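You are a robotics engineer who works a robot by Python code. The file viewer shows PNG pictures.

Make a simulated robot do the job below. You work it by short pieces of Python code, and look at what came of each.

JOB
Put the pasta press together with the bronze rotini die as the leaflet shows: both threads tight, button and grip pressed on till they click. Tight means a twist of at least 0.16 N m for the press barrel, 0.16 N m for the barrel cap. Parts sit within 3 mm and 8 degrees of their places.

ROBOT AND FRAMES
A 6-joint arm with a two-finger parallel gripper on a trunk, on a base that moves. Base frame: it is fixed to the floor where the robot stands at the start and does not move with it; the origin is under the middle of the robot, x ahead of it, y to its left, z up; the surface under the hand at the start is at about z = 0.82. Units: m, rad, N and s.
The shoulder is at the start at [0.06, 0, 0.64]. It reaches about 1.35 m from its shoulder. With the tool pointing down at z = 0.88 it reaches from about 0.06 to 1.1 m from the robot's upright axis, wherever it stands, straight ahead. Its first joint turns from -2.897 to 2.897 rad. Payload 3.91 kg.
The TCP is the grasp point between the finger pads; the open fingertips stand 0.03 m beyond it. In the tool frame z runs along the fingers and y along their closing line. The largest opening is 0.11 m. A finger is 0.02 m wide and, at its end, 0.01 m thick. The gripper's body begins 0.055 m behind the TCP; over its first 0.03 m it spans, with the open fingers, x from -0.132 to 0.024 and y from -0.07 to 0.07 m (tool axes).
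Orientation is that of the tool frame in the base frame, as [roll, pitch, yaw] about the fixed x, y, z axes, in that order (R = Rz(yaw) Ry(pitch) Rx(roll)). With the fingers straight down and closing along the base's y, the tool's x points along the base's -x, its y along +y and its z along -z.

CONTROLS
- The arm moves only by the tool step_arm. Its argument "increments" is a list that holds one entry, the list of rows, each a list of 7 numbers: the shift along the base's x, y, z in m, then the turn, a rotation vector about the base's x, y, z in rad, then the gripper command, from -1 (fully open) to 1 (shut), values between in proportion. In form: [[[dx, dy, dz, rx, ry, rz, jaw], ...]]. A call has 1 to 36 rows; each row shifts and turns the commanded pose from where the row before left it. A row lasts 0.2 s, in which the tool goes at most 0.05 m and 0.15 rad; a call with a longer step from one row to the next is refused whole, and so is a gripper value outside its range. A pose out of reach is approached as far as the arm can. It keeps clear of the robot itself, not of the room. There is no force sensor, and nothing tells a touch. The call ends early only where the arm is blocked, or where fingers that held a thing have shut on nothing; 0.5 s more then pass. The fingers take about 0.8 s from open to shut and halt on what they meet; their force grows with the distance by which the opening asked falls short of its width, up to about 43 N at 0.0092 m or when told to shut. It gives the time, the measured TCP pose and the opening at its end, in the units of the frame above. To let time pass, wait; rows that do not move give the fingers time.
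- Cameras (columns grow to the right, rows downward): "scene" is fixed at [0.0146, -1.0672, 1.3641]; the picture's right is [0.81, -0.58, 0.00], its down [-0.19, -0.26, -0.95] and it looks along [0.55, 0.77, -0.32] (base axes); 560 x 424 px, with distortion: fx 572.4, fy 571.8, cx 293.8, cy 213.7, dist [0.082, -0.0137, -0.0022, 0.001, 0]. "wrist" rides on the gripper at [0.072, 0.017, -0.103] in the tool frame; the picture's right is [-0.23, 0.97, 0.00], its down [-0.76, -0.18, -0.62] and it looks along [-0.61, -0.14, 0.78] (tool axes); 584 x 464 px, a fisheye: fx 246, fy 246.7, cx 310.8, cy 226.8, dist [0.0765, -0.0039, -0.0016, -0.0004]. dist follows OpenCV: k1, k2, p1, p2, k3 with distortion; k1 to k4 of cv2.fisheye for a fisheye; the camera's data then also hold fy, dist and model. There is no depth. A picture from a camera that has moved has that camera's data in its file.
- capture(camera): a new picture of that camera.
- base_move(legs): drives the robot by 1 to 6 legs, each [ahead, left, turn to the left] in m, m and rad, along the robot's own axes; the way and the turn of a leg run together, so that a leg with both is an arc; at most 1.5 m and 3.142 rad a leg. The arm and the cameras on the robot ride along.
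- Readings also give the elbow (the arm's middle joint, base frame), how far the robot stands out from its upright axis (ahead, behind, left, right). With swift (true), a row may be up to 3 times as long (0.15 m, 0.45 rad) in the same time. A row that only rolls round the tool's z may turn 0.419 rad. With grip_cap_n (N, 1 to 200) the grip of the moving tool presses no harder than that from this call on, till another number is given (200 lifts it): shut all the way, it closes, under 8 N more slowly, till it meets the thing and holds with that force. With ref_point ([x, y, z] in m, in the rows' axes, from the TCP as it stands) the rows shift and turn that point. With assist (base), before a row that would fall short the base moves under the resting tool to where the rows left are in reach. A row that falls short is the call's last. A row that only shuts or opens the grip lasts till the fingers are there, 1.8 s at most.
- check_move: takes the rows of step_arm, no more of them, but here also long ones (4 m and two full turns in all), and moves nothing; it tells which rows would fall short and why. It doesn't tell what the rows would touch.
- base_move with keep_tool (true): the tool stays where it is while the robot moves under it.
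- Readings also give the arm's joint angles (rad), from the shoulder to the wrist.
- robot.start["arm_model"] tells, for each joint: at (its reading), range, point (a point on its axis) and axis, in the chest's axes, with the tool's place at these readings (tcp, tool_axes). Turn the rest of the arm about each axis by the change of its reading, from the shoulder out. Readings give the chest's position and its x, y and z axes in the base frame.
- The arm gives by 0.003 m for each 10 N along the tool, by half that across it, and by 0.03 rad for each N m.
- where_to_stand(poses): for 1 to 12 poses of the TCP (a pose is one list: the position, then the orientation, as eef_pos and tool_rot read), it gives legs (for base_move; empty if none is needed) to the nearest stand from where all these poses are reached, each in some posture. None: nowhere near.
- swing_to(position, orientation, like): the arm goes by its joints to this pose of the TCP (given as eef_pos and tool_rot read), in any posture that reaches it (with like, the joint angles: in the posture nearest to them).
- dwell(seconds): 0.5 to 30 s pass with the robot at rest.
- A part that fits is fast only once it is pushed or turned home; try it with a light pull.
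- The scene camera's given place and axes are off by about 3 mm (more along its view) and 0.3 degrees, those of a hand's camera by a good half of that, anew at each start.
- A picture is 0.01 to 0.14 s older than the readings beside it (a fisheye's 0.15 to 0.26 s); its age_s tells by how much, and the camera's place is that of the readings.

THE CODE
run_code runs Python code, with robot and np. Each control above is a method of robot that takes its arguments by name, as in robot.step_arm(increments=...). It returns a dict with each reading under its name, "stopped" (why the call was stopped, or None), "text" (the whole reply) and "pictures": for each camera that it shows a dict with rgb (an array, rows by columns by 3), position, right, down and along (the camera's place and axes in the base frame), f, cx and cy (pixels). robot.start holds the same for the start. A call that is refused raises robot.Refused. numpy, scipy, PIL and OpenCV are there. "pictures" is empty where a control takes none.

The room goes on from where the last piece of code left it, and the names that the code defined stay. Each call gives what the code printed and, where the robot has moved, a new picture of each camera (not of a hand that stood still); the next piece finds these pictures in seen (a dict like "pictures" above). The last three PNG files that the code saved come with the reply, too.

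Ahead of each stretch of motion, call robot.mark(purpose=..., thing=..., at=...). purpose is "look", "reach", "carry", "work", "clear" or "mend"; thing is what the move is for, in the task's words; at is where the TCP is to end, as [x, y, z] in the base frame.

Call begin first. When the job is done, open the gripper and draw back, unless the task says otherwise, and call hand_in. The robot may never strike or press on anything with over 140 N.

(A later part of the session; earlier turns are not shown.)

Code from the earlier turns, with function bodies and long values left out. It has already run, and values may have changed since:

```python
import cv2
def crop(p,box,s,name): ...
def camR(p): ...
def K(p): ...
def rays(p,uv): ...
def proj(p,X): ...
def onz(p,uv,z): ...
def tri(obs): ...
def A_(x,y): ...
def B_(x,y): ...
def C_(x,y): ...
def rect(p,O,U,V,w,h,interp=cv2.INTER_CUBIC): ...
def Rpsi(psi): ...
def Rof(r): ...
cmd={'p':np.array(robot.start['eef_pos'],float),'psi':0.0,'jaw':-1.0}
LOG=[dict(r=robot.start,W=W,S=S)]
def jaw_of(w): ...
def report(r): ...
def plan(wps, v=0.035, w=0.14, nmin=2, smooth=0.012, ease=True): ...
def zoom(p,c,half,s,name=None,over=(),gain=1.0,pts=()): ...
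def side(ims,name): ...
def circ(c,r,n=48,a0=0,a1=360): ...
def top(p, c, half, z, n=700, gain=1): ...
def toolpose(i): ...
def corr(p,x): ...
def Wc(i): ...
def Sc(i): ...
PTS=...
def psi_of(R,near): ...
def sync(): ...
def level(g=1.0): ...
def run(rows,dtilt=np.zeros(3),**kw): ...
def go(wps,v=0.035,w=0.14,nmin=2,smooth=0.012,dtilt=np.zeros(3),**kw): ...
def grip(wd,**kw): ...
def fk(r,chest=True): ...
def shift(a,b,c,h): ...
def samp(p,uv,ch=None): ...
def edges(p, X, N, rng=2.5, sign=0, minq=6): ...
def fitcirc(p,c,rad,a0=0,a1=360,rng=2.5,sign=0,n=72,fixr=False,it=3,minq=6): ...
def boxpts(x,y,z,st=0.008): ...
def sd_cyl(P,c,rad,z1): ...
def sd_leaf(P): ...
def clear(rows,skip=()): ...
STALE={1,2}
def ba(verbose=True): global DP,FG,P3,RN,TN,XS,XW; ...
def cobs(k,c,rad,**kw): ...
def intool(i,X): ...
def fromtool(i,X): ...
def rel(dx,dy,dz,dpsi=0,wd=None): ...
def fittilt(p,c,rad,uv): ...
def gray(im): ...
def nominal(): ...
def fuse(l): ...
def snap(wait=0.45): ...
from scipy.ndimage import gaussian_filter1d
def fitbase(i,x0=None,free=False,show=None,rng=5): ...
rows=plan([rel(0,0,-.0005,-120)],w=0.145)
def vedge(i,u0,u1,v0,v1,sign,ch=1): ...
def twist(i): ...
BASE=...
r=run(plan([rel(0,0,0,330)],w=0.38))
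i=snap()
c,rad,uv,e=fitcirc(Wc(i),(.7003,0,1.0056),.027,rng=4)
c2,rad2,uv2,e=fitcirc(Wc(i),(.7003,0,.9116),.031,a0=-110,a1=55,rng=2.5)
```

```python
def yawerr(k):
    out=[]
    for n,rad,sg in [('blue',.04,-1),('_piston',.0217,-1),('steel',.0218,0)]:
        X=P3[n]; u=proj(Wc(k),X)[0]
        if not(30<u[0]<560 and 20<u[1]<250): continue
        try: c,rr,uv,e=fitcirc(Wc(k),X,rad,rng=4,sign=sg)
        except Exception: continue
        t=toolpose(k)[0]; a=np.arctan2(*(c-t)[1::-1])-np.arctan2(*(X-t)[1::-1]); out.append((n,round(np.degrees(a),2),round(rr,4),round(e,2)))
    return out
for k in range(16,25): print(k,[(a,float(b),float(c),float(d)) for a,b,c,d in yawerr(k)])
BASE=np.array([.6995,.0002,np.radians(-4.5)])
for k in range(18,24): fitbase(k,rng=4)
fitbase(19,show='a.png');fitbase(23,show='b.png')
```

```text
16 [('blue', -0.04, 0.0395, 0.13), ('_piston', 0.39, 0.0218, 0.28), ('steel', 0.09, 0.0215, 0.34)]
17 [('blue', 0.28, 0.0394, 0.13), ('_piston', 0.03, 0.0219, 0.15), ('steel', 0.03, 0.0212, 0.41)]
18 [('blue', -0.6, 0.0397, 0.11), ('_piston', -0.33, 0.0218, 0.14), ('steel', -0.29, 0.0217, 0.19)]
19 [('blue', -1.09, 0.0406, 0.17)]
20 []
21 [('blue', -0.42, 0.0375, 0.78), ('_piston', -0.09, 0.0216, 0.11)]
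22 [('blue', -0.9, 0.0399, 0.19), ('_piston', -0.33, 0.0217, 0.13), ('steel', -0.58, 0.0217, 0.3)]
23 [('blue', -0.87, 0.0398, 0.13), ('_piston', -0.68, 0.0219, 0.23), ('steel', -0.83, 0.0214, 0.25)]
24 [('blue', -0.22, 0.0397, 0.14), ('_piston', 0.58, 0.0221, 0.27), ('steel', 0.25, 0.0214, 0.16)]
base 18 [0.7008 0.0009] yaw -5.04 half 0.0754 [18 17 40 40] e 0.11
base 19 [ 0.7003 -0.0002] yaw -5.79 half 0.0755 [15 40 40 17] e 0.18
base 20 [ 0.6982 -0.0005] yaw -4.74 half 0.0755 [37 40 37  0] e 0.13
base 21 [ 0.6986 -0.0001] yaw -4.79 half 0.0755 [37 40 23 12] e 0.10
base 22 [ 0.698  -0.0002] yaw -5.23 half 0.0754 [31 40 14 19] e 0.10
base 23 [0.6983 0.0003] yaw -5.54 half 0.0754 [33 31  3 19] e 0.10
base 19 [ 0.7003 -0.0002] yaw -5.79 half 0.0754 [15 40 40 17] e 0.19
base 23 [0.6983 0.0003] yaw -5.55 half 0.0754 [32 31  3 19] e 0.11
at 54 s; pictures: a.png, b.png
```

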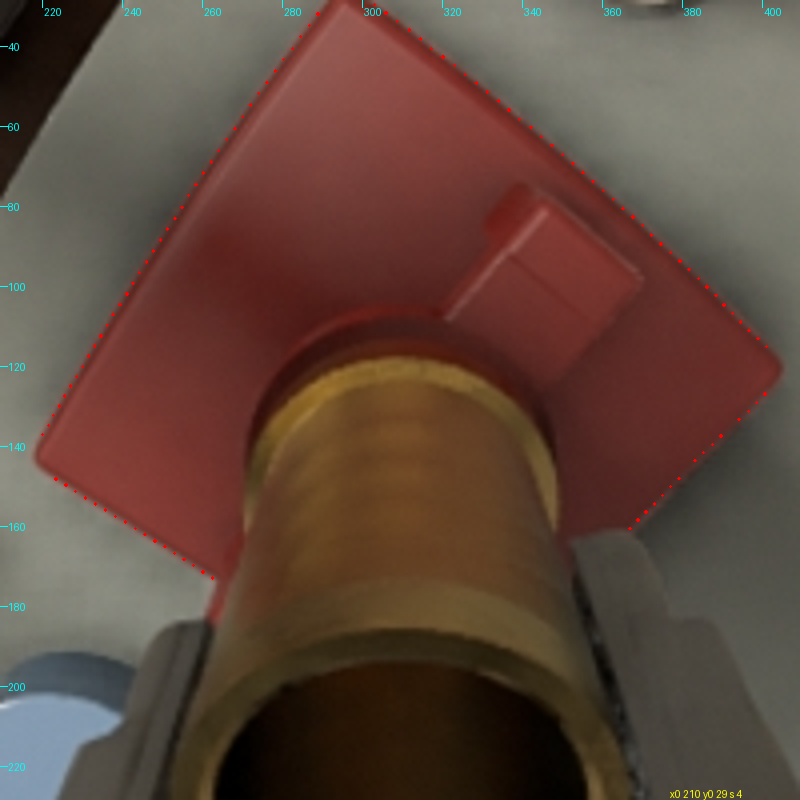

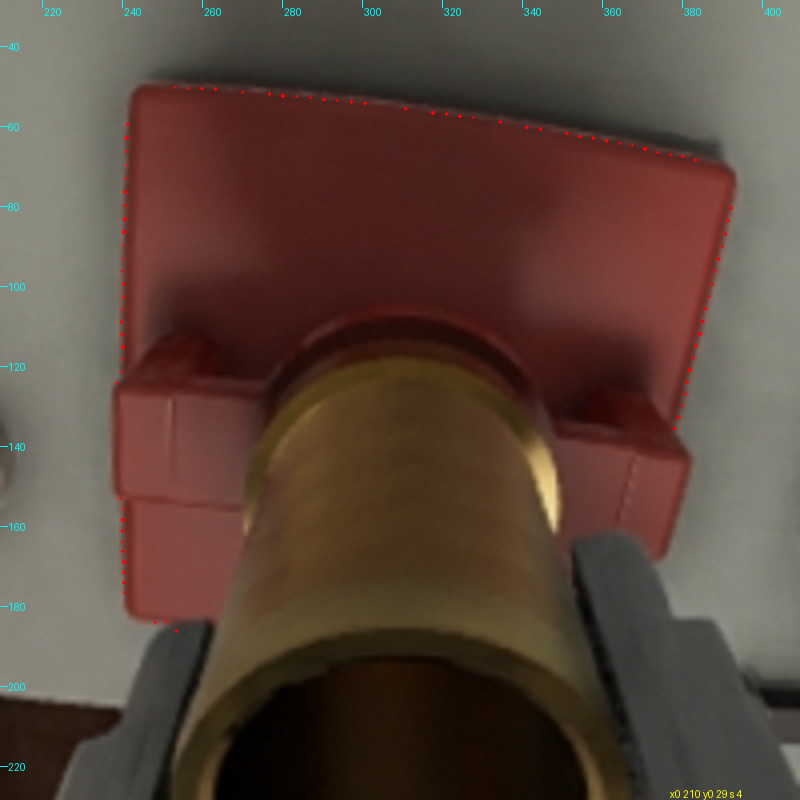

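```python
STALE|={6,9,10,12,13,14,16,18,19,20,21,22,23,24}
_snap2=snap
def snap(wait=0.5):
    global r
    st=r['stopped']
    if wait: r=robot.dwell(seconds=max(wait,.5)); r['stopped']=st
    return _snap2(0)
r=grip(0,grip_cap_n=25)
def tighten(steps,pitch=.002,press=.004,probe=(257,265,229,238,-1)):
    global r,BASE
    y0=BASE[2]
    for n,step in enumerate(steps):
        if np.degrees(cmd['psi'])-step<-166: break
        r=run(plan([rel(0,0,-pitch*step/360-(press if n==0 else 0),-step)],w=0.145)); i=snap()
        b=fitbase(i,rng=9); db=np.degrees(b[2]-y0)
        print('  edge v',vedge(i,*probe),'dbase %.2f twist %.2f'%(db,twist(i)))
        try: sh=abs(shift(Sc(i-1),Sc(i),(273,250),10)[0][0])
        except Exception: sh=9
        if r['stopped'] or abs(db)>1.0 or twist(i)>0.45 or sh>.8: break
    return i
i=tighten([20,20,20,20,20,25,25,25])
side([zoom(Wc(i),(310,135),100,4,gain=1.3),zoom(Sc(i),(262,240),45,8,gain=1.3)],'a.png')
```

```text
LOG 25 t 56.8 tool [0.6998 0.0007 0.9874] err mm [-0.8  0.6  3.1] psi 145.04 (cmd 145.04) zaxis [0.0009 0.0001] open 0.0541 q7 -2.531 None
base 25 [0.6986 0.0018] yaw -4.41 half 0.0753 [40 17 14 40] e 0.12
  edge v 233.12 dbase 0.09 twist 0.00
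LOG 26 t 58.4 tool [0.6999 0.0008 0.9872] err mm [-0.6  0.7  3. ] psi 124.97 (cmd 125.04) zaxis [0.0013 0.0004] open 0.0541 q7 -2.182 None
base 26 [0.6994 0.002 ] yaw -4.45 half 0.0753 [39 14 22 40] e 0.19
  edge v 233.22 dbase 0.05 twist -0.07
LOG 27 t 60.0 tool [0.7003 0.0002 0.9871] err mm [-0.3  0.1  3. ] psi 105.10 (cmd 105.04) zaxis [ 0.0001 -0.0002] open 0.0541 q7 -1.833 None
base 27 [0.7001 0.0012] yaw -4.45 half 0.0752 [39  4 29 40] e 0.14
  edge v 233.28 dbase 0.05 twist 0.06
LOG 28 t 61.6 tool [0.6995 0.0001 0.9866] err mm [-1.  -0.   2.5] psi 85.10 (cmd 85.04) zaxis [ 0.0001 -0.0015] open 0.0541 q7 -1.484 None
base 28 [0.6998 0.0007] yaw -4.46 half 0.0750 [35  1 40 40] e 0.11
  edge v 233.36 dbase 0.04 twist 0.06
LOG 29 t 63.2 tool [ 0.7003 -0.0001  0.9865] err mm [-0.2 -0.2  2.6] psi 65.19 (cmd 65.04) zaxis [0.0013 0.0003] open 0.0541 q7 -1.136 None
base 29 [0.7014 0.0009] yaw -4.45 half 0.0753 [25 10 40 40] e 0.11
  edge v 233.38 dbase 0.05 twist 0.15
LOG 30 t 65.0 tool [0.6996 0.0001 0.9868] err mm [-0.9 -0.   3.1] psi 40.10 (cmd 40.04) zaxis [-0.0003 -0.0008] open 0.0541 q7 -0.702 None
base 30 [0.7008 0.0005] yaw -4.60 half 0.0755 [16 18 40 40] e 0.10
  edge v 233.44 dbase -0.10 twist 0.07
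LOG 31 t 66.8 tool [0.7005 0.0011 0.9868] err mm [-0.1  1.   3.2] psi 14.94 (cmd 15.04) zaxis [-0.0008 -0.    ] open 0.0541 q7 -0.262 None
base 31 [0.7016 0.001 ] yaw -4.72 half 0.0755 [ 3 20 39 30] e 0.11
  edge v 233.5 dbase -0.22 twist -0.09
LOG 32 t 68.6 tool [0.7    0.0014 0.9863] err mm [-0.5  1.3  2.9] psi -9.95 (cmd -9.96) zaxis [0.0011 0.0002] open 0.0541 q7 0.175 None
base 32 [0.7013 0.0007] yaw -4.52 half 0.0755 [ 3 40 40 21] e 0.10
  edge v 233.54 dbase -0.02 twist 0.01
at 69 s; pictures: scene, wrist, a.png
```

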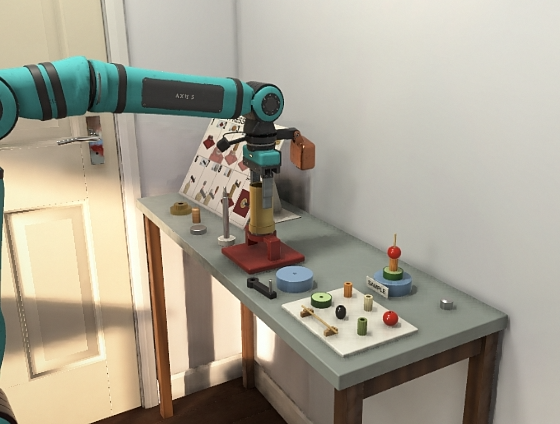

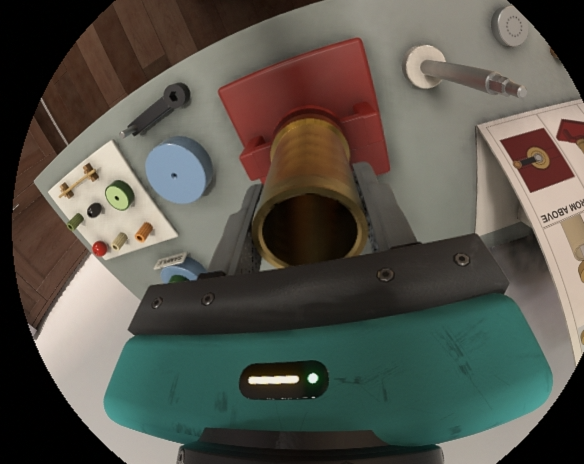

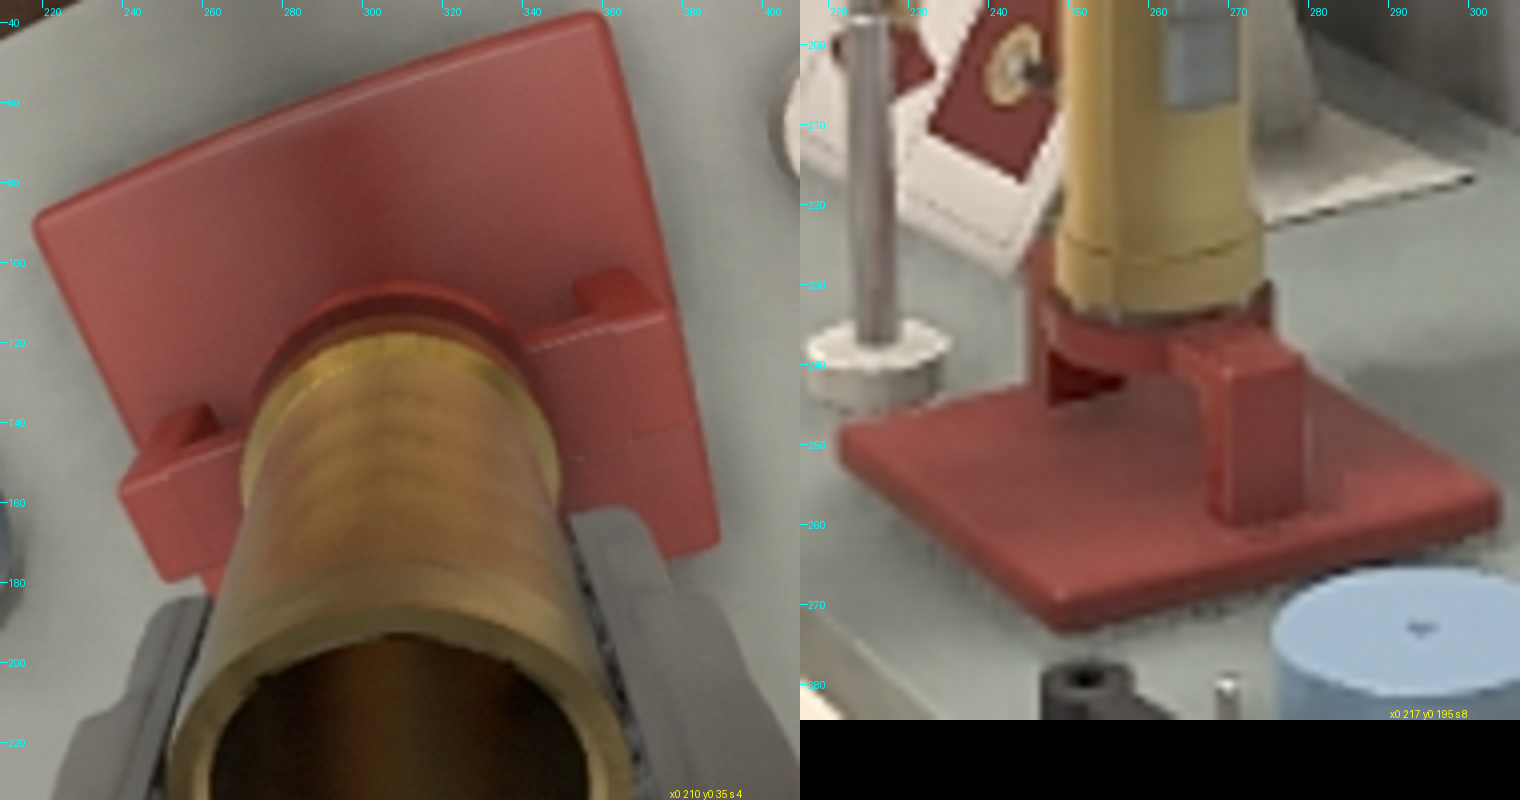

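```python
i=tighten([35,30,30,30,30],press=.001)
side([zoom(Wc(i),(310,135),100,4,gain=1.3),zoom(Sc(i),(262,240),45,8,gain=1.3)],'a.png')
```

```text
LOG 33 t 70.6 tool [0.7002 0.0005 0.9861] err mm [-0.3  0.4  3.8] psi -45.19 (cmd -44.96) zaxis [0.0001 0.0007] open 0.0541 q7 0.789 None
base 33 [ 0.7006 -0.0006] yaw -4.45 half 0.0754 [18 40 40 17] e 0.12
  edge v 233.56 dbase 0.05 twist -0.23
LOG 34 t 72.7 tool [0.7    0.0002 0.986 ] err mm [-0.6  0.1  3.8] psi -75.15 (cmd -74.96) zaxis [-0.0013 -0.0005] open 0.0541 q7 1.312 None
base 34 [ 0.699 -0.001] yaw -4.59 half 0.0751 [29 40 40  4] e 0.13
  edge v 233.58 dbase -0.09 twist -0.18
LOG 35 t 74.8 tool [0.699  0.     0.9855] err mm [-1.5 -0.1  3.5] psi -104.89 (cmd -104.96) zaxis [-0.0018  0.0001] open 0.0541 q7 1.833 None
base 35 [ 0.6974 -0.001 ] yaw -4.50 half 0.0753 [38 40 30  6] e 0.10
  edge v 233.58 dbase 0.00 twist 0.07
LOG 36 t 76.8 tool [ 0.6997 -0.0009  0.9857] err mm [-0.8 -1.   3.9] psi -134.91 (cmd -134.96) zaxis [-0.      0.0002] open 0.0541 q7 2.354 None
base 36 [ 0.6978 -0.0015] yaw -4.52 half 0.0754 [37 40 18 17] e 0.10
  edge v 233.58 dbase -0.02 twist 0.06
LOG 37 t 79.0 tool [0.7    0.0002 0.986 ] err mm [-0.6  0.1  4.4] psi -165.12 (cmd -164.96) zaxis [0.0007 0.0006] open 0.0541 q7 2.882 None
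base 37 [0.6978 0.0005] yaw -4.67 half 0.0756 [31 30  5 19] e 0.14
  edge v 233.64 dbase -0.17 twist -0.16
at 79 s; pictures: scene, wrist, a.png
```

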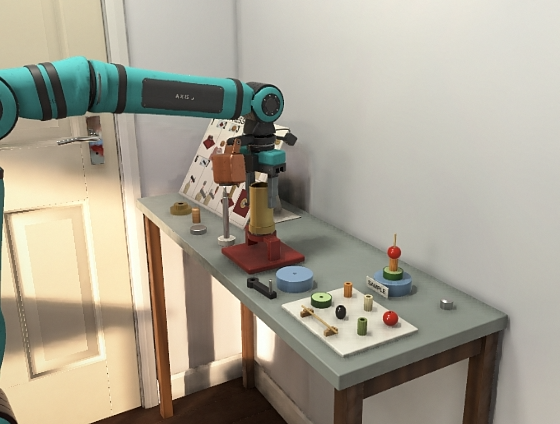

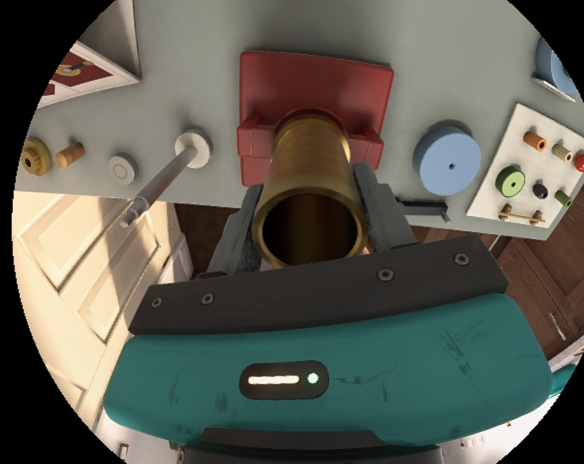

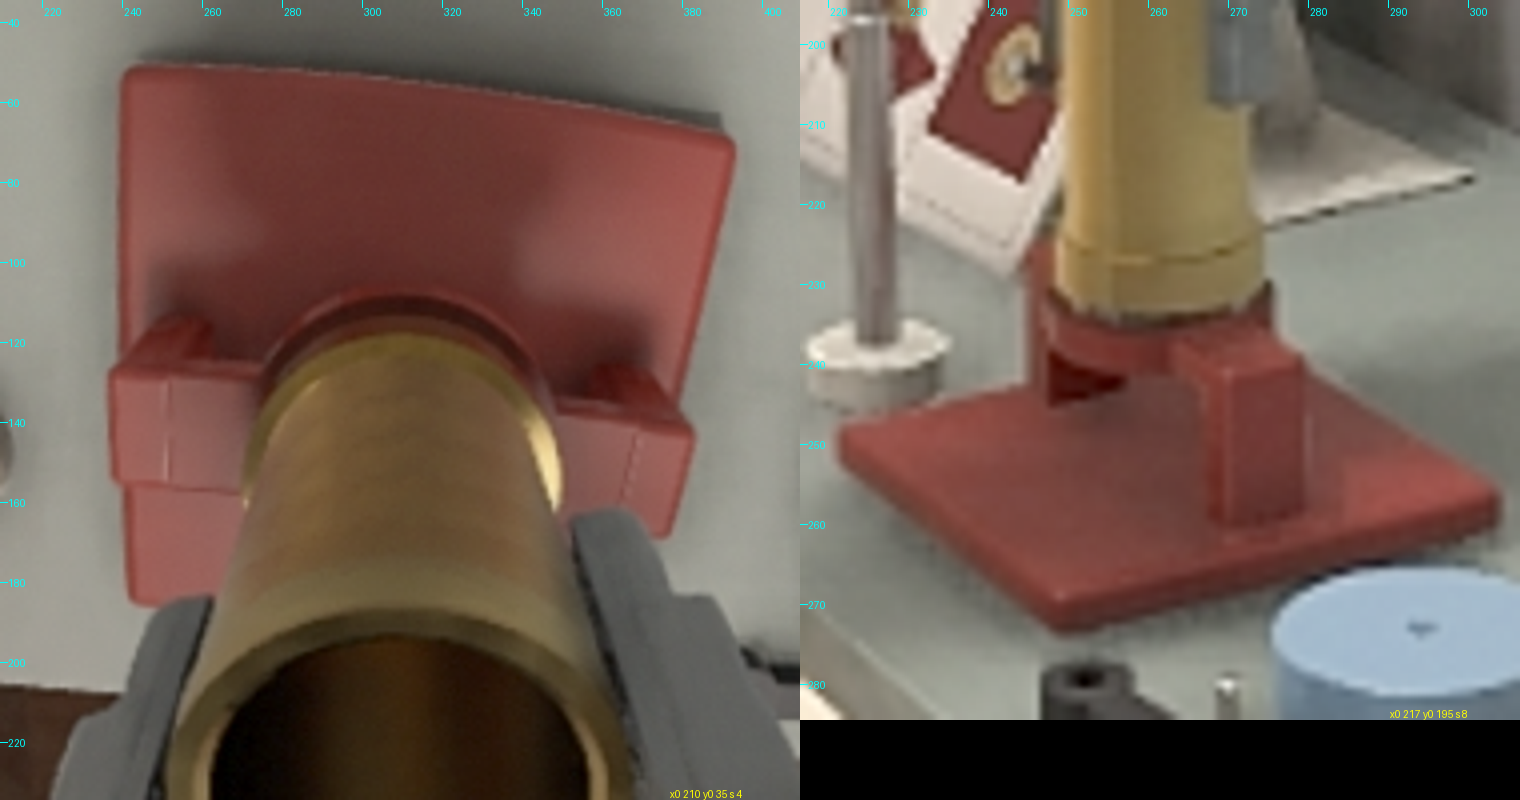

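```python
def skirt_v(i):
    im=LOG[i]['S']['rgb'].astype(float); g=im[...,1]
    # integrated edge position of skirt bottom, and centroid of dark line
    us=np.arange(252,272); o=[];l=[]
    for u in us:
        hi=g[229:231,u].mean(); o.append(230.5+((g[231:238,u]-45)/(hi-45)).sum())
        d=np.linspace(g[221:223,u].mean(),g[229,u],8)-g[222:230,u]; d=np.maximum(d,0)**2; l.append((d*np.arange(222,230)).sum()/d.sum())
    return round(np.mean(o),2),round(np.mean(l),2)
for k in list(range(17,38)):
    ang=165-np.degrees(LOG[k]['cmd']['psi'])+(330 if k>=24 else 0)
    c,rad,uv,e=fitcirc(Wc(k),fromtool(k,(0,0,-.0175)),.027,rng=3)
    print(k,round(ang),*skirt_v(k),round(toolpose(k)[0][2],4),round(fk(LOG[k]['r'])[0][2],4),intool(k,c),round(rad,5))
```

```text
17 0 231.71 224.5 0.9901 0.9928 [ 0.0003  0.0004 -0.0175] 0.02693
18 120 231.78 225.41 0.9898 0.992 [ 0.0004  0.0004 -0.0175] 0.02686
19 210 231.84 225.52 0.9895 0.9914 [ 0.0004  0.0004 -0.0175] 0.02683
20 255 231.85 225.73 0.9896 0.9909 [ 0.0004  0.0004 -0.0175] 0.02683
21 285 231.88 225.69 0.9893 0.9906 [ 0.0004  0.0004 -0.0175] 0.02687
22 310 231.77 225.47 0.989 0.9907 [ 0.0002  0.0005 -0.0175] 0.02701
23 330 231.86 225.31 0.9888 0.9908 [ 0.0004  0.0004 -0.0175] 0.02686
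24 330 231.97 225.26 0.9881 0.9904 [ 0.0002  0.0002 -0.0175] 0.02732
25 350 231.97 225.36 0.9874 0.9891 [ 0.0002  0.0003 -0.0175] 0.02716
26 370 231.94 225.3 0.9872 0.9891 [ 0.0001  0.0003 -0.0175] 0.02715
27 390 232.0 225.42 0.9871 0.9891 [ 0.0001  0.0002 -0.0175] 0.02718
28 410 232.06 225.27 0.9866 0.9891 [-0.0001  0.0003 -0.0175] 0.02728
29 430 232.06 225.7 0.9865 0.9892 [-0.      0.0002 -0.0175] 0.02719
30 455 232.09 226.01 0.9868 0.9881 [-0.0001  0.0002 -0.0175] 0.02719
31 480 232.32 225.55 0.9868 0.9881 [-0.0001  0.0002 -0.0175] 0.0272
32 505 232.28 225.52 0.9863 0.9892 [-0.0002  0.0002 -0.0175] 0.02726
33 540 232.28 226.06 0.9861 0.988 [-0.0003  0.0002 -0.0175] 0.02726
34 570 232.39 226.11 0.986 0.9881 [-0.0003  0.0001 -0.0175] 0.02731
35 600 232.24 226.82 0.9855 0.987 [-0.0003  0.     -0.0175] 0.02736
36 630 232.29 226.3 0.9857 0.9868 [-0.0005  0.0001 -0.0175] 0.02737
37 660 232.35 226.4 0.986 0.988 [-0.0004  0.0001 -0.0175] 0.02733
at 79 s; pictures: none, as the robot has not moved
```

```python
def regrip(back,wd,cap,lift=None):
    global r
    lift=toolpose(len(LOG)-1)[0][2]-cmd['p'][2] if lift is None else lift
    r=run([[0,0,lift*.6,0,0,0,jaw_of(wd-.004)],[0,0,lift*.4,0,0,0,jaw_of(wd+.012)],[0,0,0,0,0,0,jaw_of(wd+.02)]])
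    if r['opening']<wd+.012: r=grip(wd+.02)
    assert r['opening']>wd+.012
    r=run(plan([rel(0,0,0,back)],w=0.38)); assert not r['stopped']
    r=grip(0,grip_cap_n=cap)
def tighten(steps,pitch=.0015,press=.004,probe=(257,265,229,238,-1)):
    global r
    i0=len(LOG)-1
    for n,step in enumerate(steps):
        if np.degrees(cmd['psi'])-step<-166: break
        r=run(plan([rel(0,0,-pitch*step/360-(press if n==0 else 0),-step)],w=0.145,ease=False)); i=snap(0)
        try: sh=shift(Sc(i0),Sc(i),(273,250),10)[0][0]
        except Exception: sh=9
        c,rad,uv,e=fitcirc(Wc(i),fromtool(i,HELD[0]),HELD[1],rng=3)
        print('  edge v',vedge(i,*probe),'post shift %.2f twist %.2f'%(sh,twist(i)),intool(i,c),round(rad,5))
        if r['stopped'] or twist(i)>0.4 or abs(sh)>.6: break
    return i
HELD=((0,0,-.0175),.027)
regrip(330,.054,30,lift=.004)
i=tighten([33]*10)
side([zoom(Wc(i),(310,135),100,4,gain=1.3),zoom(Sc(i),(262,240),45,8,gain=1.3)],'a.png')
```

```text
LOG 38 t 86.4 tool [0.7001 0.0002 0.9868] err mm [-0.4  0.   5.3] psi 131.90 (cmd 132.04) zaxis [0.0002 0.0031] open 0.0535 q7 -2.304 None
  edge v 233.74 post shift 0.10 twist -0.13 [ 0.0012  0.0005 -0.0175] 0.02685
LOG 39 t 87.6 tool [ 0.7005 -0.0002  0.9869] err mm [-0.  -0.4  5.6] psi 99.08 (cmd 99.04) zaxis [0.002  0.0021] open 0.0535 q7 -1.731 None
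  edge v 233.8 post shift 0.20 twist 0.05 [ 0.0013  0.0004 -0.0175] 0.02678
LOG 40 t 88.9 tool [0.7001 0.0002 0.9878] err mm [-0.4  0.1  6.6] psi 65.95 (cmd 66.04) zaxis [0.0014 0.0004] open 0.0535 q7 -1.152 None
  edge v 234.1 post shift -0.00 twist -0.09 [ 0.0012  0.0004 -0.0175] 0.02673
LOG 41 t 90.1 tool [0.7004 0.0006 0.9871] err mm [-0.1  0.5  6. ] psi 33.00 (cmd 33.04) zaxis [0.0025 0.0012] open 0.0535 q7 -0.576 None
  edge v 234.24 post shift 0.19 twist -0.03 [ 0.0012  0.0005 -0.0175] 0.02675
LOG 42 t 91.3 tool [0.6993 0.0003 0.9863] err mm [-1.2  0.2  5.3] psi -0.05 (cmd 0.04) zaxis [ 0.0017 -0.0006] open 0.0535 q7 0.002 None
  edge v 234.32 post shift 0.52 twist -0.08 [ 0.0012  0.0005 -0.0175] 0.02675
LOG 43 t 92.6 tool [ 0.6997 -0.0004  0.9866] err mm [-0.9 -0.5  5.8] psi -33.02 (cmd -32.96) zaxis [ 0.0006 -0.0015] open 0.0535 q7 0.576 None
  edge v 234.4 post shift 0.13 twist -0.06 [ 0.0012  0.0005 -0.0175] 0.02677
LOG 44 t 93.8 tool [ 0.6997 -0.0005  0.9861] err mm [-0.8 -0.6  5.4] psi -66.04 (cmd -65.96) zaxis [-0.0001 -0.0027] open 0.0535 q7 1.154 None
  edge v 234.42 post shift 0.22 twist -0.07 [ 0.0013  0.0005 -0.0175] 0.02673
LOG 45 t 95.2 tool [ 0.6992 -0.0005  0.9856] err mm [-1.4 -0.6  5. ] psi -98.94 (cmd -98.96) zaxis [ 0.0005 -0.002 ] open 0.0535 q7 1.728 None
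  edge v 234.44 post shift 1.42 twist 0.02 [ 0.0012  0.0004 -0.0175] 0.02675
at 95 s; pictures: scene, wrist, a.png
```

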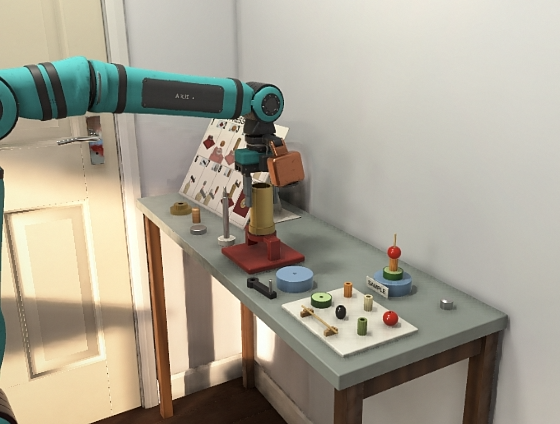

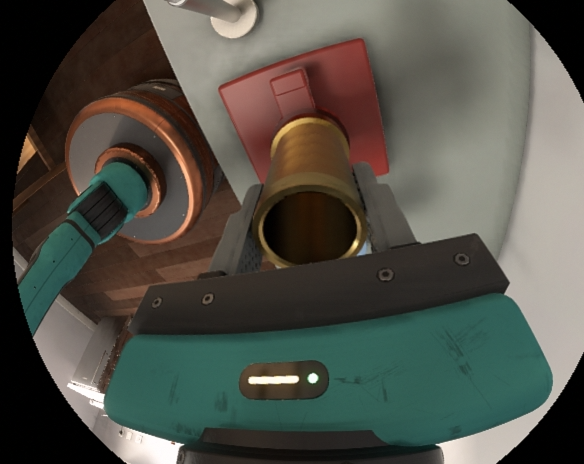

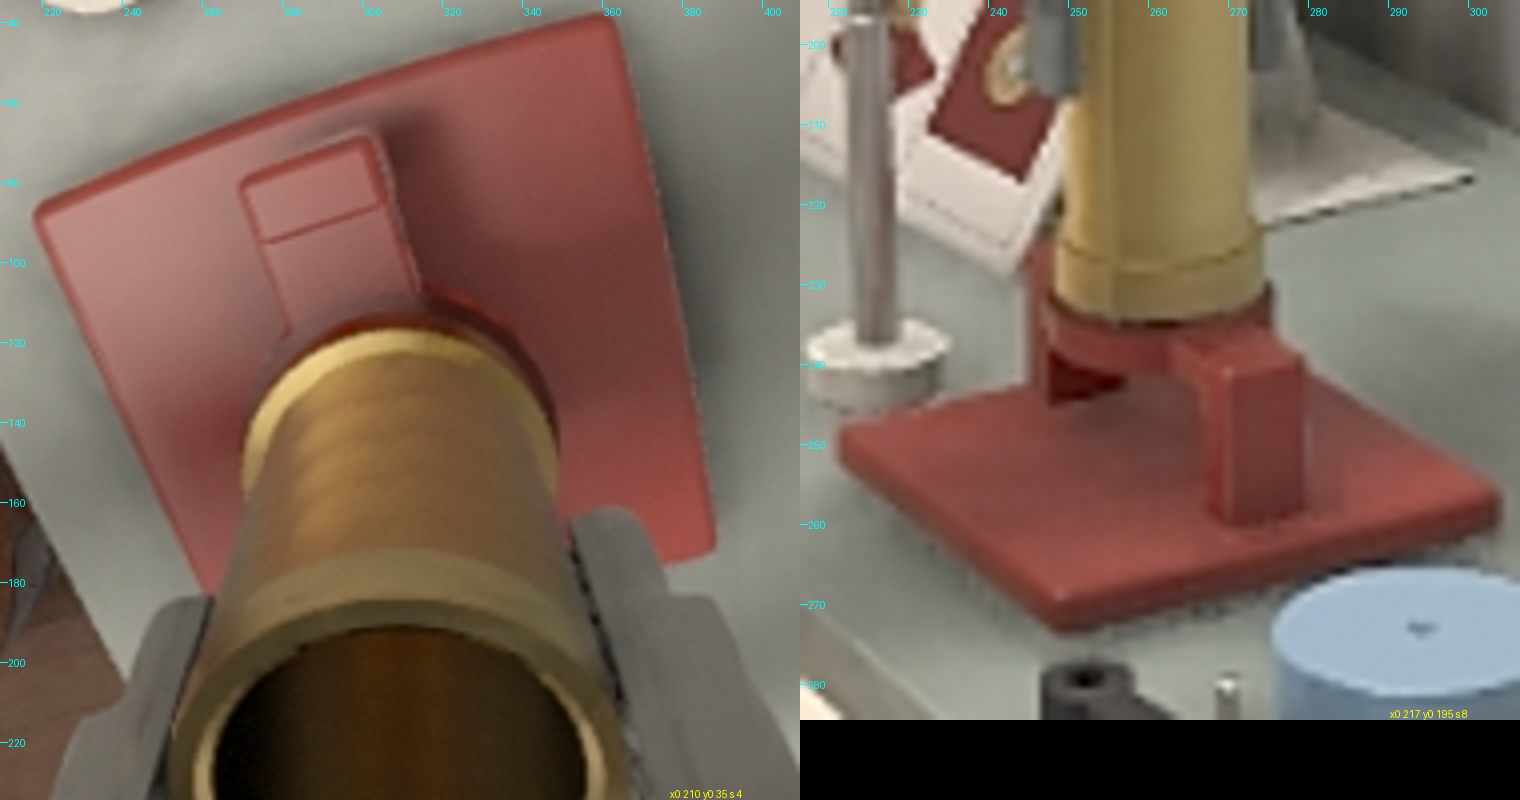

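```python
def redimg(i):
    im=LOG[i]['S']['rgb'].astype(np.float32)+1; return np.clip(((im[...,0]-im[...,1])/(im[...,0]+im[...,1])-0.0)/.3,0,1)
def baseturn(i,i0=17):
    # shift of the plate's front corner in the scene picture; 1 px is about 1.15 deg
    a,b=[cv2.GaussianBlur(redimg(k),(0,0),1)[258:277,236:266] for k in (i0,i)]
    cc,M=cv2.findTransformECC(a,b,np.eye(2,3,dtype=np.float32),cv2.MOTION_TRANSLATION); return round(float(M[0,2])*1.15,2)
print([baseturn(k) for k in range(17,46)]); fitbase(45,rng=8)
def tighten(steps,pitch=.002,press=.004,probe=(257,265,229,238,-1)):
    global r
    i=len(LOG)-1; b0=baseturn(i)
    for n,step in enumerate(steps):
        if np.degrees(cmd['psi'])-step<-166: break
        r=run(plan([rel(0,0,-pitch*step/360-(press if n==0 else 0),-step)],w=0.145,ease=False)); i=snap(0)
        try: sh=baseturn(i)-b0
        except Exception: sh=9
        try:
            c,rad,uv,e=fitcirc(Wc(i),fromtool(i,HELD[0]),HELD[1],rng=3); print('  held',intool(i,c),round(rad,5),end='')
        except Exception: pass
        print('  edge v',vedge(i,*probe),'base turn %.2f twist %.2f'%(sh,twist(i)))
        if r['stopped'] or twist(i)>0.4 or abs(sh)>.8: return i,True
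    return i,False
if abs(baseturn(45))<.6: i,hit=tighten([33,33],press=0); print(hit)
```

```text
[0.0, -0.02, -0.06, 0.02, -0.06, 0.06, 0.01, -0.04, 0.01, 0.03, -0.01, 0.03, -0.03, -0.0, -0.04, 0.01, 0.04, -0.01, 0.03, 0.01, 0.08, 0.01, -0.01, 0.01, 0.03, 0.02, -0.0, 0.03, 0.11]
base 45 [ 0.6982 -0.0014] yaw -4.76 half 0.0754 [37 40 34  3] e 0.12
LOG 46 t 96.4 tool [0.6994 0.0001 0.9852] err mm [-1.1  0.   4.9] psi -131.93 (cmd -131.96) zaxis [-0.002  -0.0001] open 0.0535 q7 2.302 None
  held [ 0.0011  0.0004 -0.0175] 0.02684  edge v 234.46 base turn -0.05 twist 0.04
LOG 47 t 97.7 tool [ 0.6995 -0.      0.9848] err mm [-1.  -0.1  4.7] psi -164.97 (cmd -164.96) zaxis [-0.0034 -0.0007] open 0.0535 q7 2.88 None
  held [ 0.0012  0.0005 -0.0175] 0.02676  edge v 234.46 base turn -0.04 twist -0.00
False
at 98 s; pictures: scene, wrist
```

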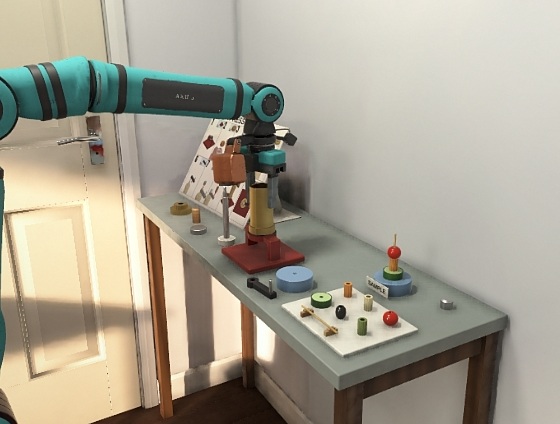

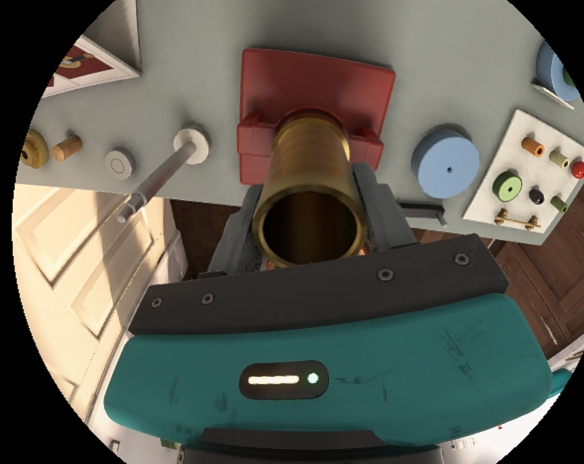

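```python
regrip(330,.054,30,lift=.0025)
i,hit=tighten([30]*11); print(hit)
side([zoom(Wc(i),(310,135),100,4,gain=1.3),zoom(Sc(i),(262,240),45,8,gain=1.3)],'a.png')
```

```text
LOG 48 t 105.0 tool [0.6998 0.0006 0.9852] err mm [-0.8  0.5  6.7] psi 134.98 (cmd 135.04) zaxis [0.0002 0.0011] open 0.0543 q7 -2.356 None
  held [ 0.0016  0.0006 -0.0175] 0.02668  edge v 234.48 base turn -0.04 twist -0.06
LOG 49 t 106.2 tool [0.6998 0.0005 0.9857] err mm [-0.8  0.4  7.4] psi 105.25 (cmd 105.04) zaxis [-0.0001  0.0005] open 0.0543 q7 -1.838 None
  held [ 0.0009  0.0002 -0.0175] 0.02744  edge v 234.52 base turn -0.06 twist 0.21
LOG 50 t 107.5 tool [0.7002 0.0009 0.9853] err mm [-0.4  0.8  7.1] psi 75.44 (cmd 75.04) zaxis [ 0.0006 -0.0002] open 0.0543 q7 -1.316 None
  held [ 0.0016  0.0005 -0.0175] 0.02666  edge v 234.52 base turn -0.05 twist 0.41
True
at 107 s; pictures: scene, wrist, a.png
```

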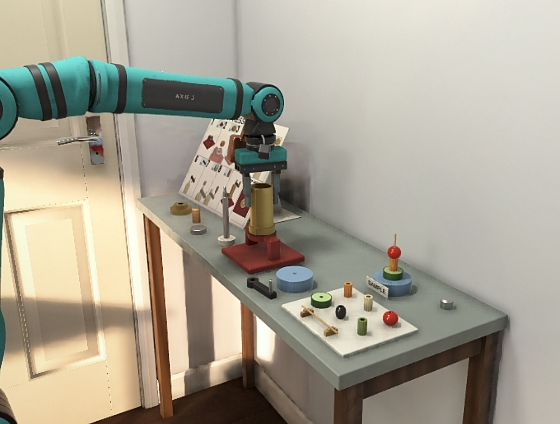

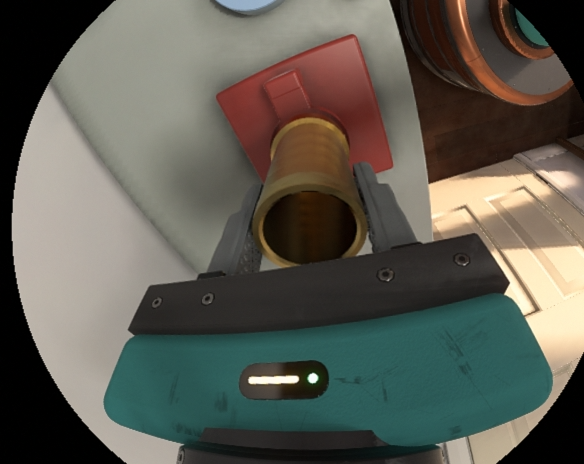

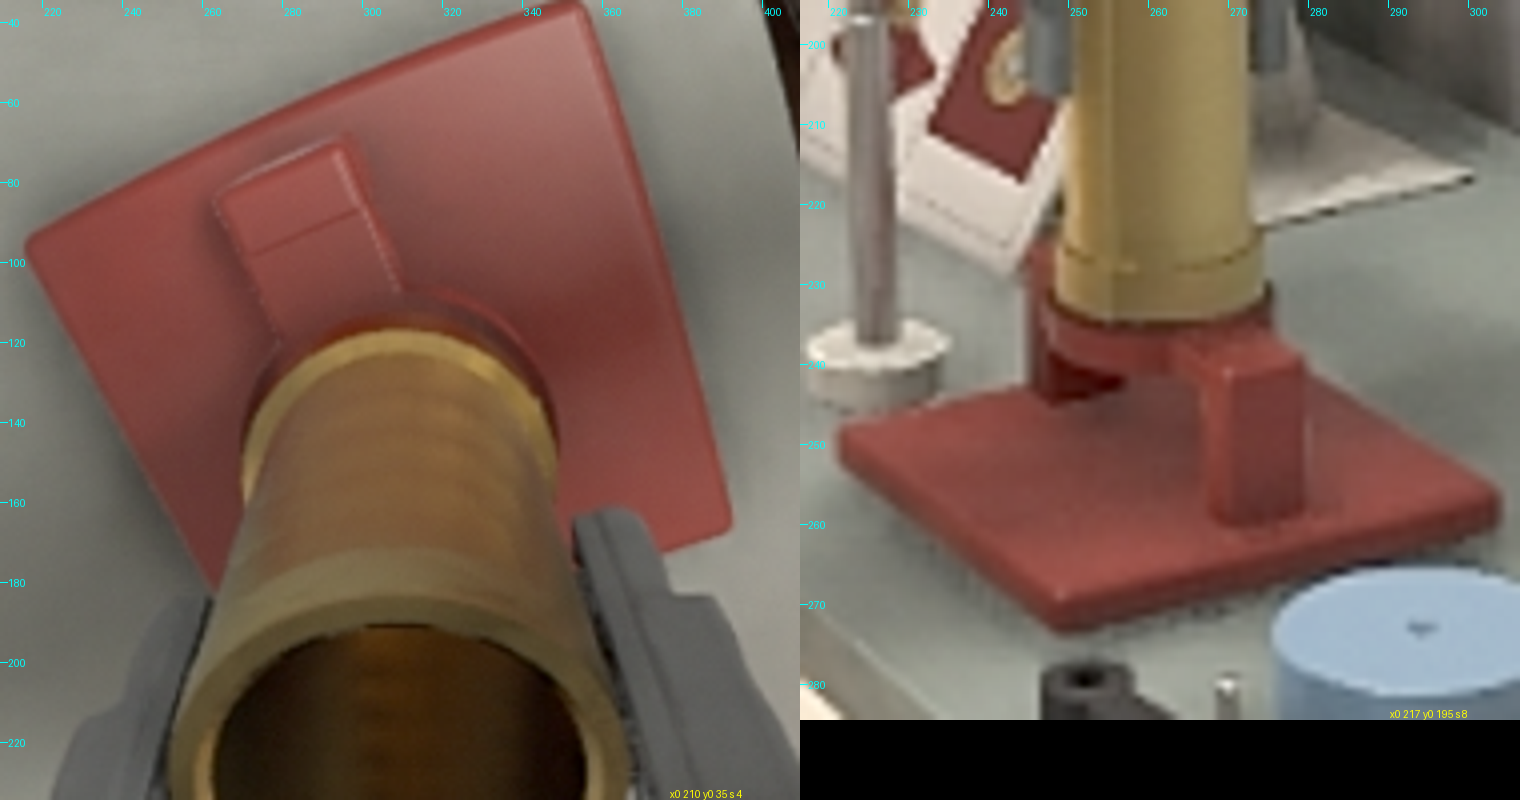

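```python
def q7err(i):
    q=LOG[i]['r']['joint angles']; return -np.degrees(q[0]+q[6])-np.degrees(LOG[i]['cmd']['psi'])
print([round(float(q7err(k)),2) for k in range(38,51)])
r=run(plan([rel(0,0,0,-12)],w=0.1)); i=snap()
print('twist',twist(i),q7err(i),'base',baseturn(i)); fitbase(i)
```

```text
[-0.03, 0.03, -0.15, -0.03, -0.15, -0.04, -0.16, -0.04, 0.07, -0.05, -0.05, 0.27, 0.36]
LOG 51 t 109.1 tool [0.7    0.0002 0.984 ] err mm [-0.6  0.1  5.8] psi 63.56 (cmd 63.04) zaxis [-0.0005 -0.0032] open 0.0534 q7 -1.11 None
twist 0.5221492702450948 0.5619104790347791 base -0.11
base 51 [0.7009 0.0009] yaw -4.64 half 0.0754 [24 10 40 40] e 0.10
at 109 s; pictures: scene, wrist
```

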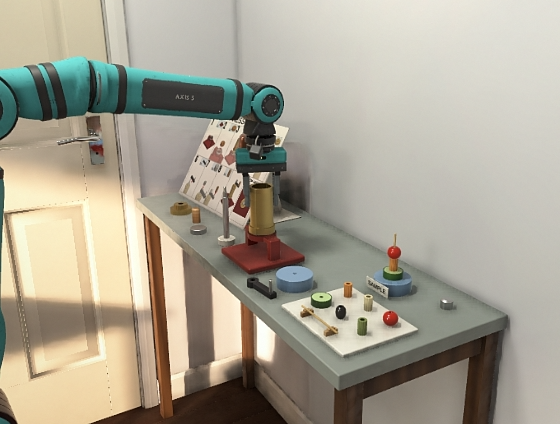

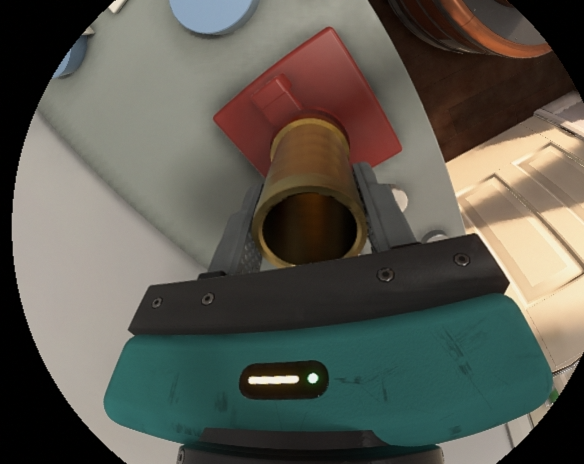

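```python
r=run(plan([rel(0,0,0,-8)],w=0.08)); i=snap()
print('twist',twist(i),q7err(i),'base',baseturn(i)); fitbase(i)
for k in (50,51,52):
    c,rad,uv,e=fitcirc(Wc(k),fromtool(k,(.001,0,-.0175)),.0268,rng=3); print(intool(k,c),rad)
side([zoom(Wc(32),(500,85),35,10),zoom(Wc(37),(135,210),30,12)],'a.png')
side([zoom(Wc(31),proj(Wc(31),(.6785,.1337,.955))[0],30,12),zoom(Wc(36),proj(Wc(36),(.6785,.1337,.955))[0],30,12)],'b.png')
side([zoom(Wc(3),proj(Wc(3),(.6785,.1337,.955))[0],30,12),zoom(Wc(35),proj(Wc(35),(.6785,.1337,.955))[0],30,12)],'c.png')
```

```text
LOG 52 t 110.6 tool [ 0.7001 -0.0002  0.9833] err mm [-0.5 -0.3  5.2] psi 56.65 (cmd 55.04) zaxis [-0.0015 -0.0026] open 0.054 q7 -0.988 None
twist 1.612324880342606 1.5718253784387315 base -0.12
base 52 [0.7011 0.0007] yaw -4.71 half 0.0754 [22 13 40 40] e 0.10
[ 0.0016  0.0005 -0.0175] 0.02666808994662416
[ 0.0004  0.0003 -0.0175] 0.02704502379685118
[ 0.0001  0.0002 -0.0175] 0.02716576870349721
at 111 s; pictures: scene, wrist, a.png, b.png, c.png
```

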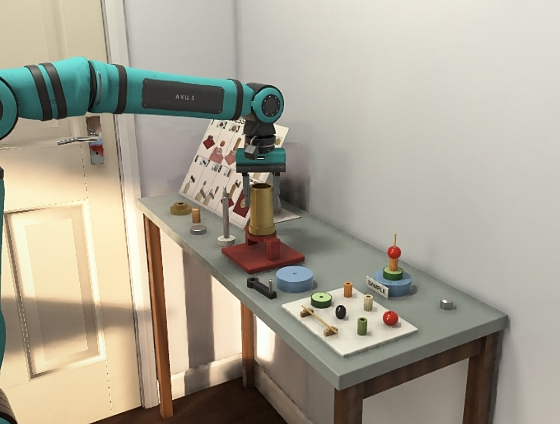

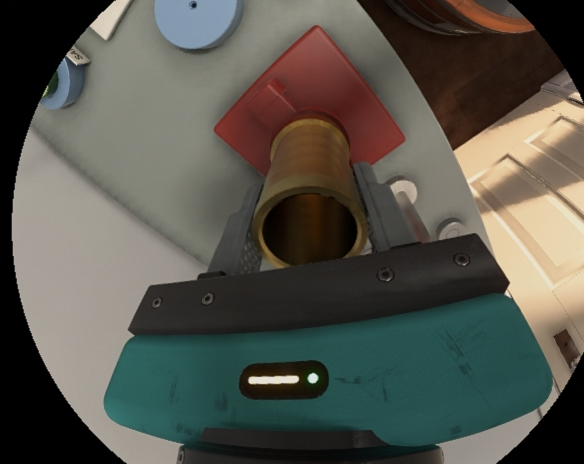

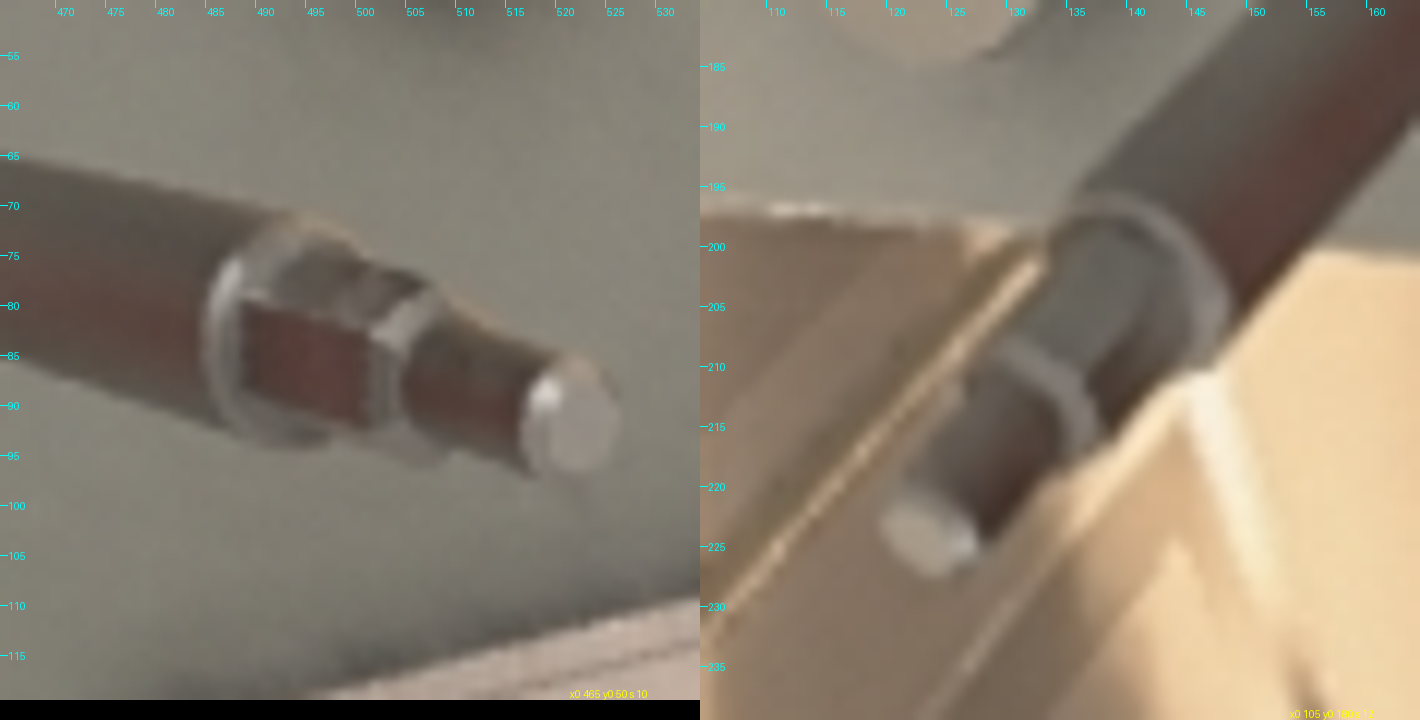

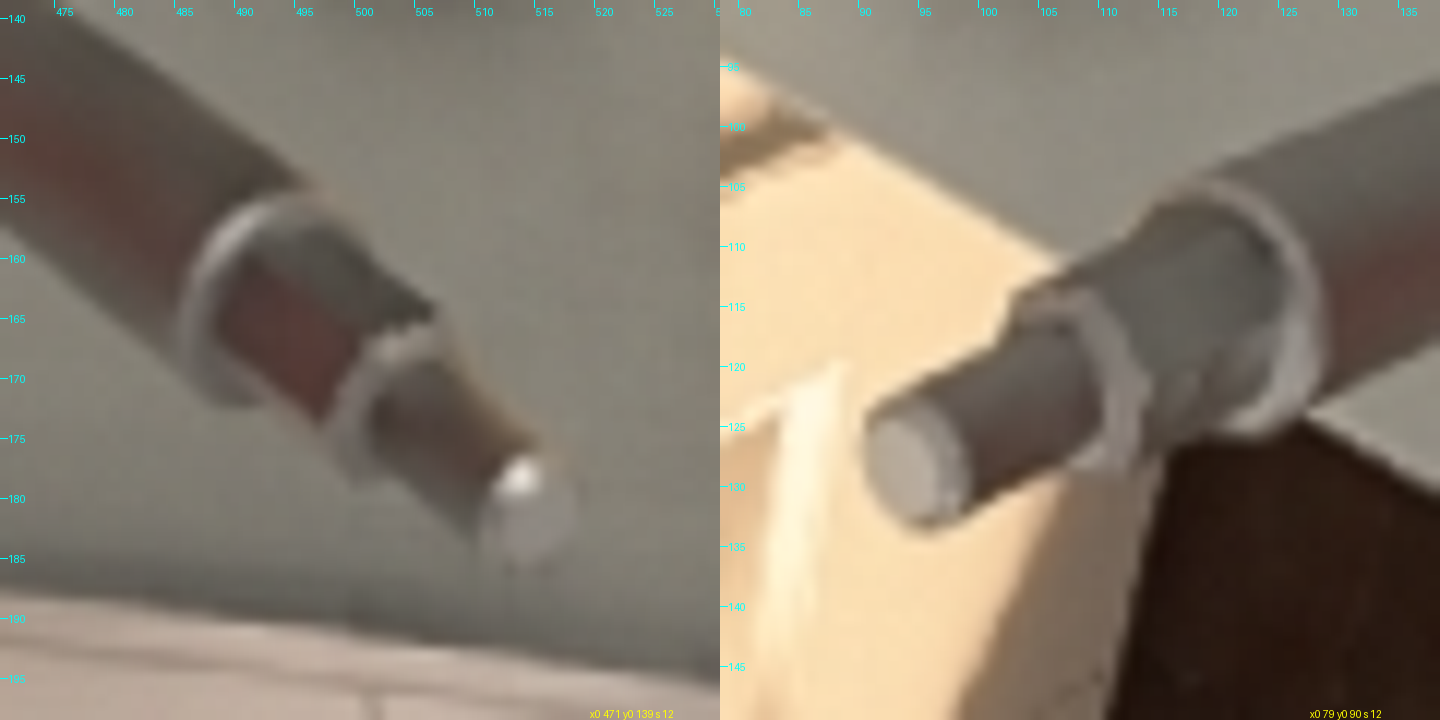

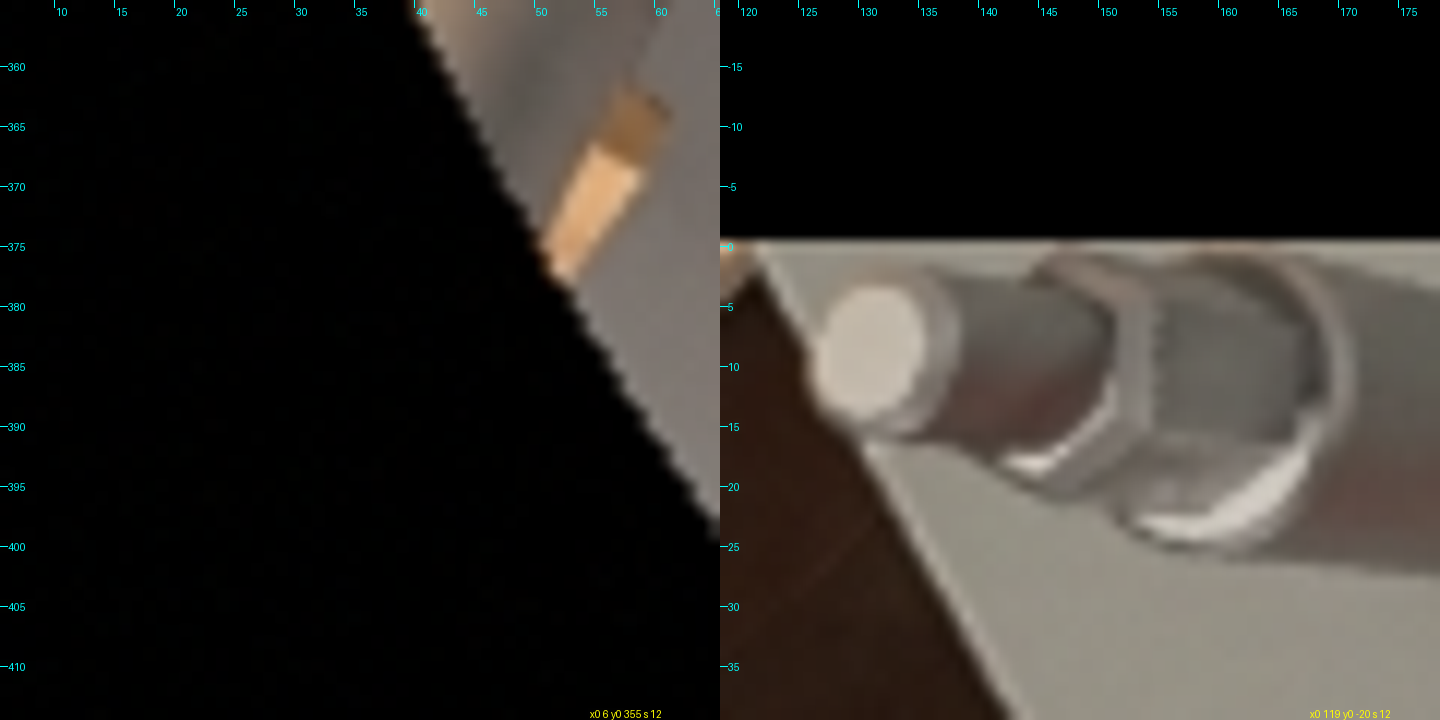

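```python
PTS['rodtop']+=[(32,(522.3,91)),(31,(515,182.3)),(36,(93.5,128.4)),(37,(123,224.6)),(35,(130.9,8.8))]
def tryadd(n,ks,rad,**kw):
    for k in ks:
        u=proj(Wc(k),circ(P3[n],rad))
        if u[:,1].min()<4 or u[:,0].min()<25 or u[:,0].max()>575 or (u[:,1]>288-.17*(u[:,0]-150)).any(): continue
        if ((u[:,0]>205)&(u[:,0]<410)&(u[:,1]>160)).mean()>.15: continue
        try: c,rr,uv,e=fitcirc(Wc(k),P3[n],rad,**kw)
        except Exception: continue
        if e<.22 and abs(rr-rad)<.0008: PTS[n].append((k,proj(Wc(k),c)[0]))
ks=[17,25,27,29,30,31,32,33,35,36,37]
tryadd('_piston',ks,.0218,sign=-1); tryadd('steel',ks,.0215); tryadd('blue',ks,.0397,sign=-1); tryadd('hub',ks,.0053,sign=1,rng=2,n=36)
import time as _t
ba()
```

```text
Traceback (most recent call last):
  File "code45", line 12, in <module>
    tryadd('_piston',ks,.0218,sign=-1); tryadd('steel',ks,.0215); tryadd('blue',ks,.0397,sign=-1); tryadd('hub',ks,.0053,sign=1,rng=2,n=36)
                                                                                                   ~~~~~~^^^^^^^^^^^^^^^^^^^^^^^^^^^^^^^^^^
TypeError: tryadd() got multiple values for argument 'n'
at 111 s; pictures: none, as the robot has not moved
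```

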